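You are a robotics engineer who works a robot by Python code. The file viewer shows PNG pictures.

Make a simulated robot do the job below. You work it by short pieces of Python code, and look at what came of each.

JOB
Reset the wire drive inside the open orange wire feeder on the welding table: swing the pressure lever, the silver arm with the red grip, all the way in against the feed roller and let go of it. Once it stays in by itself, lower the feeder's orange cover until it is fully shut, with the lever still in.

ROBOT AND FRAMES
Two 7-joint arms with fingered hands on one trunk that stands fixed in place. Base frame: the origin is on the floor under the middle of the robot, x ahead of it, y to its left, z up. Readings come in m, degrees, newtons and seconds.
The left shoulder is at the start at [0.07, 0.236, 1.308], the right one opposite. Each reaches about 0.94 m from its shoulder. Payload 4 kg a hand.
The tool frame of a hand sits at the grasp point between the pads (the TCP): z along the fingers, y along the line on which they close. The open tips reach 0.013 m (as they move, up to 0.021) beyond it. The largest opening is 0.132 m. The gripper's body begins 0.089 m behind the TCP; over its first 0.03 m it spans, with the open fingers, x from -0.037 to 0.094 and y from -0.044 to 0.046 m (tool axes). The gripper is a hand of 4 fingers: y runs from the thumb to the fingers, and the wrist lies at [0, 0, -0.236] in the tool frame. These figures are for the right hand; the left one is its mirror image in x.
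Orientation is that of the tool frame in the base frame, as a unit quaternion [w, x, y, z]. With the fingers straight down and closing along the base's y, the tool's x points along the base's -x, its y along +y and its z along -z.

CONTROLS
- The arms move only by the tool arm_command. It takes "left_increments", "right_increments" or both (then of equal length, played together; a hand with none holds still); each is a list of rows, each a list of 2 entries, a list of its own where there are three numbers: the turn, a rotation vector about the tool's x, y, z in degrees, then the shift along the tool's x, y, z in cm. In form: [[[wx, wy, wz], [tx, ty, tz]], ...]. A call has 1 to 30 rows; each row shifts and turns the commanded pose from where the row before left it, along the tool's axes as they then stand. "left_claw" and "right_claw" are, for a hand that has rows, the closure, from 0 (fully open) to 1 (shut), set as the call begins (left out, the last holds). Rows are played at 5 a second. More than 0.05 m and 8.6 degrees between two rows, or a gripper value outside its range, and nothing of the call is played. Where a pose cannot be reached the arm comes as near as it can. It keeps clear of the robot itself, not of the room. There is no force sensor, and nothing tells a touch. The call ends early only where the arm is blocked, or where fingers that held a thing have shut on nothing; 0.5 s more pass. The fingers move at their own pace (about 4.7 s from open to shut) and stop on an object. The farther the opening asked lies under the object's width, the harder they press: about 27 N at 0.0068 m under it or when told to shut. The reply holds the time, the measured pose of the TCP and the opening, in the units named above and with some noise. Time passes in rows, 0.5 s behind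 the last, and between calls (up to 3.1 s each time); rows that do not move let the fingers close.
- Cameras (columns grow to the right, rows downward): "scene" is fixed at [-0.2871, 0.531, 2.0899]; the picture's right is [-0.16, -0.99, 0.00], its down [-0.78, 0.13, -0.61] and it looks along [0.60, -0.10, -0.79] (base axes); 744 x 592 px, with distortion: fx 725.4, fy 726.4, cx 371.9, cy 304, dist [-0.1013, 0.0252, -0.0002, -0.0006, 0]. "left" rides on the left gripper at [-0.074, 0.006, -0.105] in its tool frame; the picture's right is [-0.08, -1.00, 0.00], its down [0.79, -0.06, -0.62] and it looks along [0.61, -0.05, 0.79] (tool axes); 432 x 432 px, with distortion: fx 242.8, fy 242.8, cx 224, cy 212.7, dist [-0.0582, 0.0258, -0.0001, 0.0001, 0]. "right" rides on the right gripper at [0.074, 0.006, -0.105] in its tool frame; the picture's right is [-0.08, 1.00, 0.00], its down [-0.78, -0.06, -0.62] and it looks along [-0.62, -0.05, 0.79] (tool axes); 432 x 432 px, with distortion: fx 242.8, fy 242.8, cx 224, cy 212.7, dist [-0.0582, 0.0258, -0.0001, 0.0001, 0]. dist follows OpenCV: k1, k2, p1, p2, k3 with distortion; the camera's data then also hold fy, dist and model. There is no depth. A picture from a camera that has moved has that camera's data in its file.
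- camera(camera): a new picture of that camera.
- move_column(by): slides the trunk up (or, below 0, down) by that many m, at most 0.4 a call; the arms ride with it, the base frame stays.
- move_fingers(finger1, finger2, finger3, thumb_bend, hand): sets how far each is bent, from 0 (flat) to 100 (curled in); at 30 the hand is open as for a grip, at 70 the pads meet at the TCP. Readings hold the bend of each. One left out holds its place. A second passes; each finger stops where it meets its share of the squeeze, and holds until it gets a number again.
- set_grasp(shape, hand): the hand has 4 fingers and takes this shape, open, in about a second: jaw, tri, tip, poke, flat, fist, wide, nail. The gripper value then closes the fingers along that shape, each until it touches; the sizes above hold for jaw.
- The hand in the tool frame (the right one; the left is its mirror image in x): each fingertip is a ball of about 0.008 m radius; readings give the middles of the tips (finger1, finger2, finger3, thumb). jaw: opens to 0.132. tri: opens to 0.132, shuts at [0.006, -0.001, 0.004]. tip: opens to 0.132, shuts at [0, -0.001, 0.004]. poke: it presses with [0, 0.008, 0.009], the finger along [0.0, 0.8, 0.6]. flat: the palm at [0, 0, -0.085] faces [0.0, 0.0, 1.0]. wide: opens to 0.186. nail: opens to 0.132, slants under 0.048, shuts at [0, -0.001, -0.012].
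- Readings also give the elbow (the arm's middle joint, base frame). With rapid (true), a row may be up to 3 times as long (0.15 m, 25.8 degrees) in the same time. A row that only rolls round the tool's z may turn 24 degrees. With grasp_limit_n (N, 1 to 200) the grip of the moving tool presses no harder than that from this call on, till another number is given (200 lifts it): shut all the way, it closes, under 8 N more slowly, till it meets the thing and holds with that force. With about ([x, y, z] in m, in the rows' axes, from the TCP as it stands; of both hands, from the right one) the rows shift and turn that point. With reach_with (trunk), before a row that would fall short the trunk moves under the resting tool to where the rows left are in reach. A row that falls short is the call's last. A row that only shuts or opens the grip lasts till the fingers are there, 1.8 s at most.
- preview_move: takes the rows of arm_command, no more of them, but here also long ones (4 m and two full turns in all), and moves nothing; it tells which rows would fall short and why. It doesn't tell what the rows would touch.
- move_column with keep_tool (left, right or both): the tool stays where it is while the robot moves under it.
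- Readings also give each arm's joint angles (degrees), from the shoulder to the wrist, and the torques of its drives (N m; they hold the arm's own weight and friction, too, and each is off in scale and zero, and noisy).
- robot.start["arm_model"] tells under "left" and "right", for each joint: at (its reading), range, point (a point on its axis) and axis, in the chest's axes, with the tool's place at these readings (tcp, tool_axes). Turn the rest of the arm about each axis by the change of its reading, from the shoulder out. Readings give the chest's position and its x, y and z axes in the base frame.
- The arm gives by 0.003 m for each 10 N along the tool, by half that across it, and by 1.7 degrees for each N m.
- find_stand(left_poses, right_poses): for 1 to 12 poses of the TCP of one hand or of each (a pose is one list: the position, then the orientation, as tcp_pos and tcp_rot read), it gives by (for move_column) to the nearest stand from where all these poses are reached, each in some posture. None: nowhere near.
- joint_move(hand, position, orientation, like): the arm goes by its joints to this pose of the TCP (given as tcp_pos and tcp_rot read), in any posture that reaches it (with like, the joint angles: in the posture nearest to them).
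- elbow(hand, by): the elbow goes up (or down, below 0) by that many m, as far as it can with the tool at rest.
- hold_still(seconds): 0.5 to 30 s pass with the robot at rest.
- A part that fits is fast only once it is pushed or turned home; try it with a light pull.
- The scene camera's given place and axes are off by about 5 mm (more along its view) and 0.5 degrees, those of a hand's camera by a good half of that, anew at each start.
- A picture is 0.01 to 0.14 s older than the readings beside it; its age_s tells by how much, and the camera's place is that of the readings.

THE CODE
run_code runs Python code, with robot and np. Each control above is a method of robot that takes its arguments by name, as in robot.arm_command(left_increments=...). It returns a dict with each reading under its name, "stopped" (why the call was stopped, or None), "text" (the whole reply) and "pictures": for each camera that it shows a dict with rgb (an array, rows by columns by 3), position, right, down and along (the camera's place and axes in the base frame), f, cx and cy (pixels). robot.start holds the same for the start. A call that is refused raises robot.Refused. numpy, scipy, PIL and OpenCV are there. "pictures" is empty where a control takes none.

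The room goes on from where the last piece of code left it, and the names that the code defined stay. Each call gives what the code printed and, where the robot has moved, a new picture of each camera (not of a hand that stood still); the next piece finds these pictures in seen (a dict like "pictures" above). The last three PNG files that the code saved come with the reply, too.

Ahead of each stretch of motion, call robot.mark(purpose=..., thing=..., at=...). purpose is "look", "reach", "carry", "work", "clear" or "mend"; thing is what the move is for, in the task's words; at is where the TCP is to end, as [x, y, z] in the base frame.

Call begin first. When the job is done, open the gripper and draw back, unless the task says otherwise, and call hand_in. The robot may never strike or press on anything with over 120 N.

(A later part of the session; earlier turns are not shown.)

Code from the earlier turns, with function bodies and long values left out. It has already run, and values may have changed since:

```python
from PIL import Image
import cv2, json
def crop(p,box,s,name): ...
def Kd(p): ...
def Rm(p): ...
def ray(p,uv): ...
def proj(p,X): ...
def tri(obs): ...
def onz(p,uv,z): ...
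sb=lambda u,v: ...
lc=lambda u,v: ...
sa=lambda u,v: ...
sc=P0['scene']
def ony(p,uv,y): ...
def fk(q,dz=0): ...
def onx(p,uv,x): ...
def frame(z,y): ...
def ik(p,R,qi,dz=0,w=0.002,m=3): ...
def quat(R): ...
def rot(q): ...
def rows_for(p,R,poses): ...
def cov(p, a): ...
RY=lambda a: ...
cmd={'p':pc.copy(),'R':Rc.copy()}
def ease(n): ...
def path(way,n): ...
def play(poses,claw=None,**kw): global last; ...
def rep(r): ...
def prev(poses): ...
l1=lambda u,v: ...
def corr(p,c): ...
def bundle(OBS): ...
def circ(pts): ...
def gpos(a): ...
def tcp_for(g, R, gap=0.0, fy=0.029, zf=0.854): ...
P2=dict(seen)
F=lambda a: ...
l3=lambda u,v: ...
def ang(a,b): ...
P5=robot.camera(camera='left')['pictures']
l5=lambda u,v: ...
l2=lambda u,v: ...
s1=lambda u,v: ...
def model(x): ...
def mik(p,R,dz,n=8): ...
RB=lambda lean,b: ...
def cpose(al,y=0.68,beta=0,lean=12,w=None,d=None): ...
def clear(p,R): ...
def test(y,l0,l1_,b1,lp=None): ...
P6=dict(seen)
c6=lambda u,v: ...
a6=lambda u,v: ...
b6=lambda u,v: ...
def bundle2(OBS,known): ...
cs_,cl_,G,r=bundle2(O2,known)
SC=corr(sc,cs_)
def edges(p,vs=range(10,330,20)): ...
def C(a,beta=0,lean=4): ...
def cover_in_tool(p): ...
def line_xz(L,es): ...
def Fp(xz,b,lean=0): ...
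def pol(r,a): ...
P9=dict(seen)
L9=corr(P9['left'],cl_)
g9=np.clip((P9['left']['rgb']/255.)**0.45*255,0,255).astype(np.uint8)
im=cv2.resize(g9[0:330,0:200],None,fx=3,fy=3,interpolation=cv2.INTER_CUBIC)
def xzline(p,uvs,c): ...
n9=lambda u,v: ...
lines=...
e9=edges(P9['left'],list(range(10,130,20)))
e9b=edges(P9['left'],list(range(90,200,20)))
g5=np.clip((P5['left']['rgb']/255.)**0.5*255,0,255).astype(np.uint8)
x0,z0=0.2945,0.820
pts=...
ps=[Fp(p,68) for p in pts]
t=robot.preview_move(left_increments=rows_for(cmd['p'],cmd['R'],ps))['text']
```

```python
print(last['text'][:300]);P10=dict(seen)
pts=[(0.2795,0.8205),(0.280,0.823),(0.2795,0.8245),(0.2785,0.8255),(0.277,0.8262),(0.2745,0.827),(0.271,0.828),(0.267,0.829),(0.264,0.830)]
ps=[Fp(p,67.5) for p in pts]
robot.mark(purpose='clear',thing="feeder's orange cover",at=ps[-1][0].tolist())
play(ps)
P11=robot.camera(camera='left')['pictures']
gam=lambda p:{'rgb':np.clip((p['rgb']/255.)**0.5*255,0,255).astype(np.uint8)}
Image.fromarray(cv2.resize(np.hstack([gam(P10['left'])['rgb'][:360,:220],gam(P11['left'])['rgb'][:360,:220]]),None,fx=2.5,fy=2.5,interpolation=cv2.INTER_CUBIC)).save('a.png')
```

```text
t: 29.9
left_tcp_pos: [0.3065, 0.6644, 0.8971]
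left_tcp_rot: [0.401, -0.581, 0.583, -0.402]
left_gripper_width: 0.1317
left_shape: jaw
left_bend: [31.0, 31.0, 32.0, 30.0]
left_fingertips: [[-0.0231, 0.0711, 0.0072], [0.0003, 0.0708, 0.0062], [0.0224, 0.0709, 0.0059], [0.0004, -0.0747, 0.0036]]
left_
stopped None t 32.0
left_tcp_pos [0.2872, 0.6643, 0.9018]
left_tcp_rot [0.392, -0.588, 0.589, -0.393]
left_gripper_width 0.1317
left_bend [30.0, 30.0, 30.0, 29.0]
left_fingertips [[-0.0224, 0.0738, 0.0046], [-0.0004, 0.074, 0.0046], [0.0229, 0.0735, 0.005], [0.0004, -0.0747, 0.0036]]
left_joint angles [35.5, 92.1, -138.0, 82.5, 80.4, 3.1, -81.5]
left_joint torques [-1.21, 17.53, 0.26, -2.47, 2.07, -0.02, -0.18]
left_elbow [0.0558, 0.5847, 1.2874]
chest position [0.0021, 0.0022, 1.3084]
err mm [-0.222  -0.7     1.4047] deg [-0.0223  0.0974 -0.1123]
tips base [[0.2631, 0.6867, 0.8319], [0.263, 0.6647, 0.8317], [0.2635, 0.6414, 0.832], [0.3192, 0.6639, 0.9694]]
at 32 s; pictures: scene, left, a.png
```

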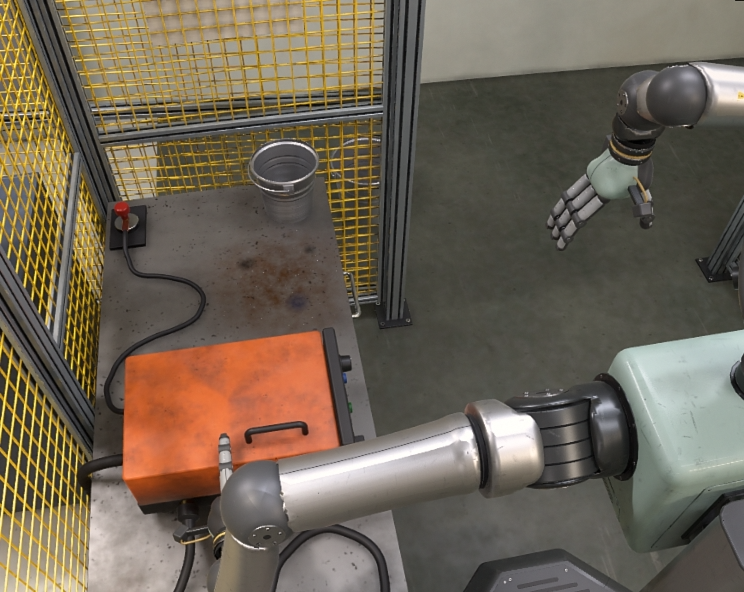

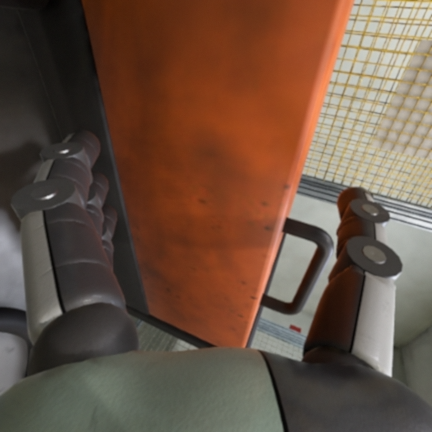

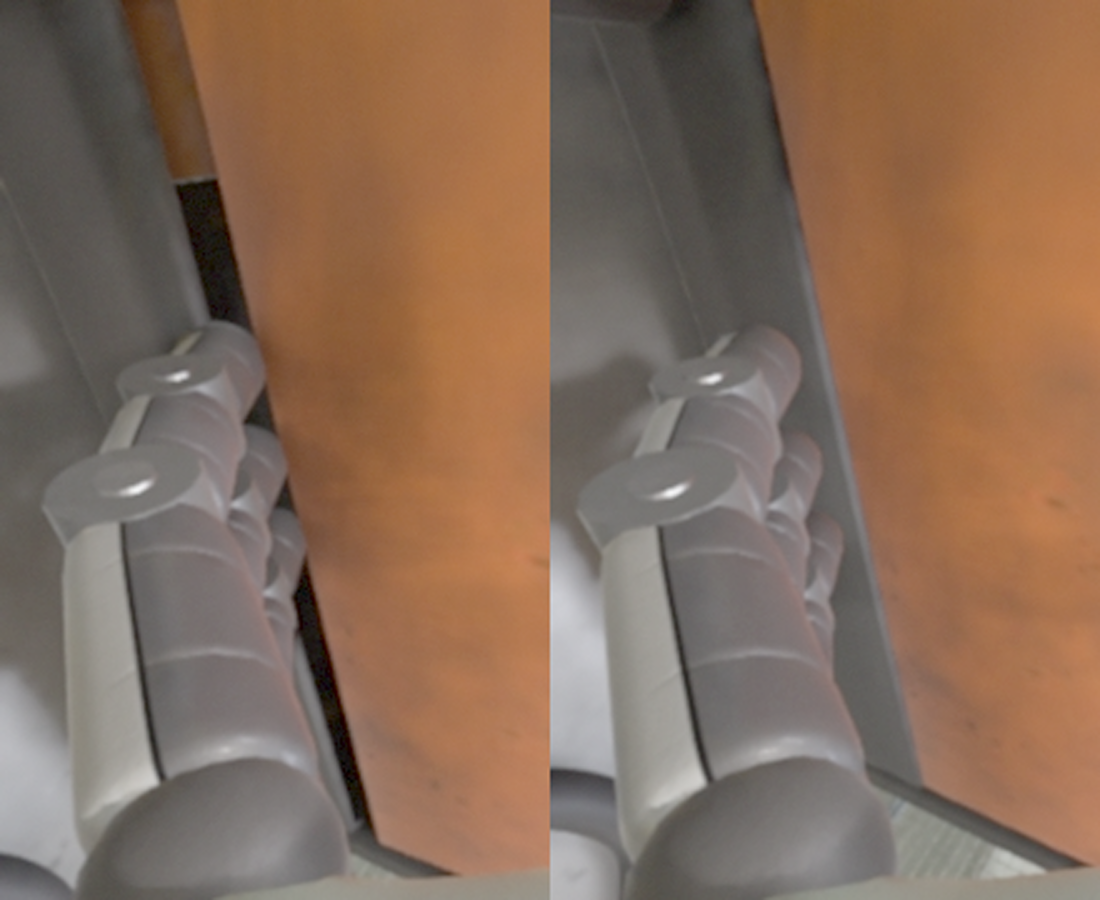

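```python
e=edges(P11['left'],list(range(10,110,20)));o,d,s=xzline(P11['left'],e[0],cl_);print('lip z at x=0.2935',o[1]+d[1]*(0.2935-o[0])/d[0])
end=(np.array([0.20,0.665,1.05]),RB(0,45))
ps=path([(np.array([0.245,0.665,0.95]),RB(0,60)),end],10)
t=robot.preview_move(left_increments=rows_for(cmd['p'],cmd['R'],ps))['text'];print(t)
if 'every row is in reach' in t:
    robot.mark(purpose='clear',thing="feeder's orange cover",at=end[0].tolist())
    play(ps)
PF=robot.camera(camera='scene')['pictures']
crop(PF['scene'],(90,300,390,560),3.5,'a.png')
```

```text
lip z at x=0.2935 0.8212825923147433
every row is in reach
left fingertips at the last pose, as now bent (base frame): [[0.151, 0.687, 0.995], [0.151, 0.664, 0.995], [0.151, 0.641, 0.995], [0.256, 0.664, 1.101]]
stopped None t 34.4
left_tcp_pos [0.2005, 0.6641, 1.0504]
left_tcp_rot [-0.27, 0.654, -0.653, 0.269]
left_gripper_width 0.1317
left_bend [30.0, 30.0, 30.0, 29.0]
left_fingertips [[-0.0224, 0.0738, 0.0046], [-0.0004, 0.074, 0.0046], [0.0229, 0.0735, 0.005], [0.0004, -0.0747, 0.0036]]
left_joint angles [11.1, 133.2, -109.1, 111.6, 51.7, 22.5, -82.9]
left_joint torques [-2.89, 19.02, 1.06, -3.6, 1.55, 0.09, -0.08]
left_elbow [0.0151, 0.5119, 1.5209]
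chest position [0.002, 0.0018, 1.3084]
err mm [ 0.5 -0.9  0.4] deg [0.0439 0.178  0.1059]
tips base [[0.1514, 0.6865, 0.9951], [0.1513, 0.6645, 0.995], [0.1519, 0.6412, 0.995], [0.256, 0.6638, 1.1005]]
at 34 s; pictures: scene, left, a.png
```

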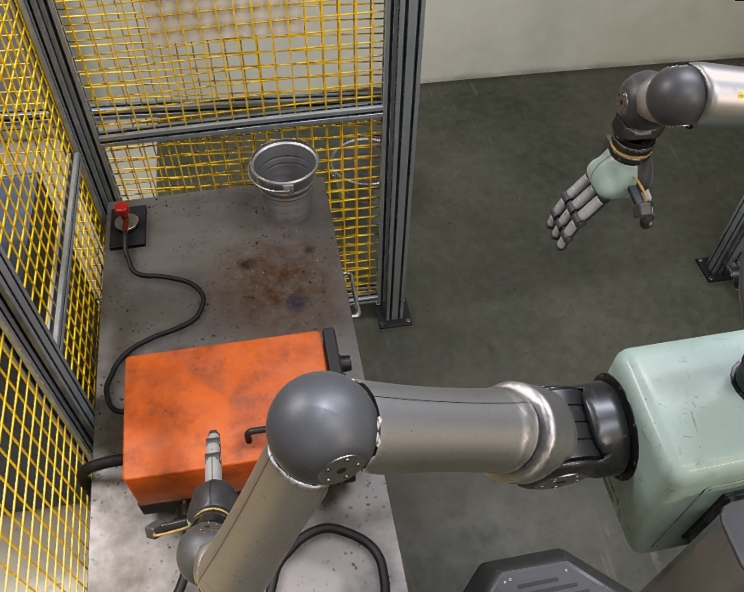

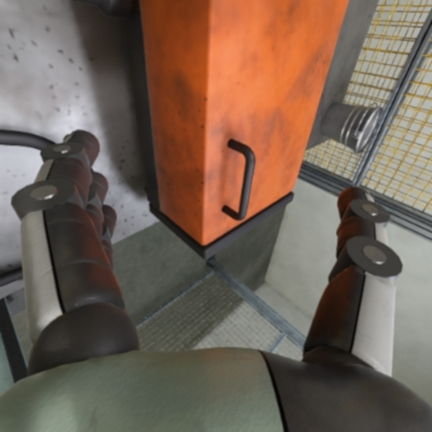

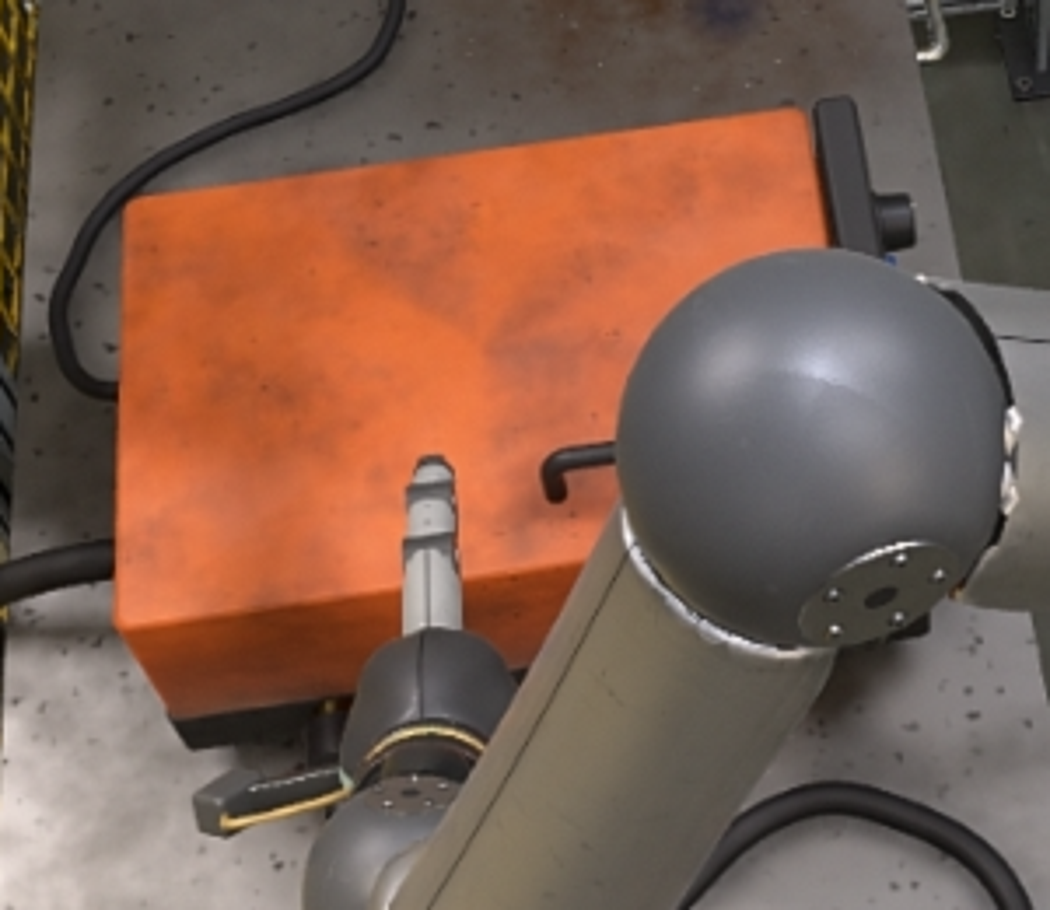

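Request:
hand_in()

```text
Handed in.
```

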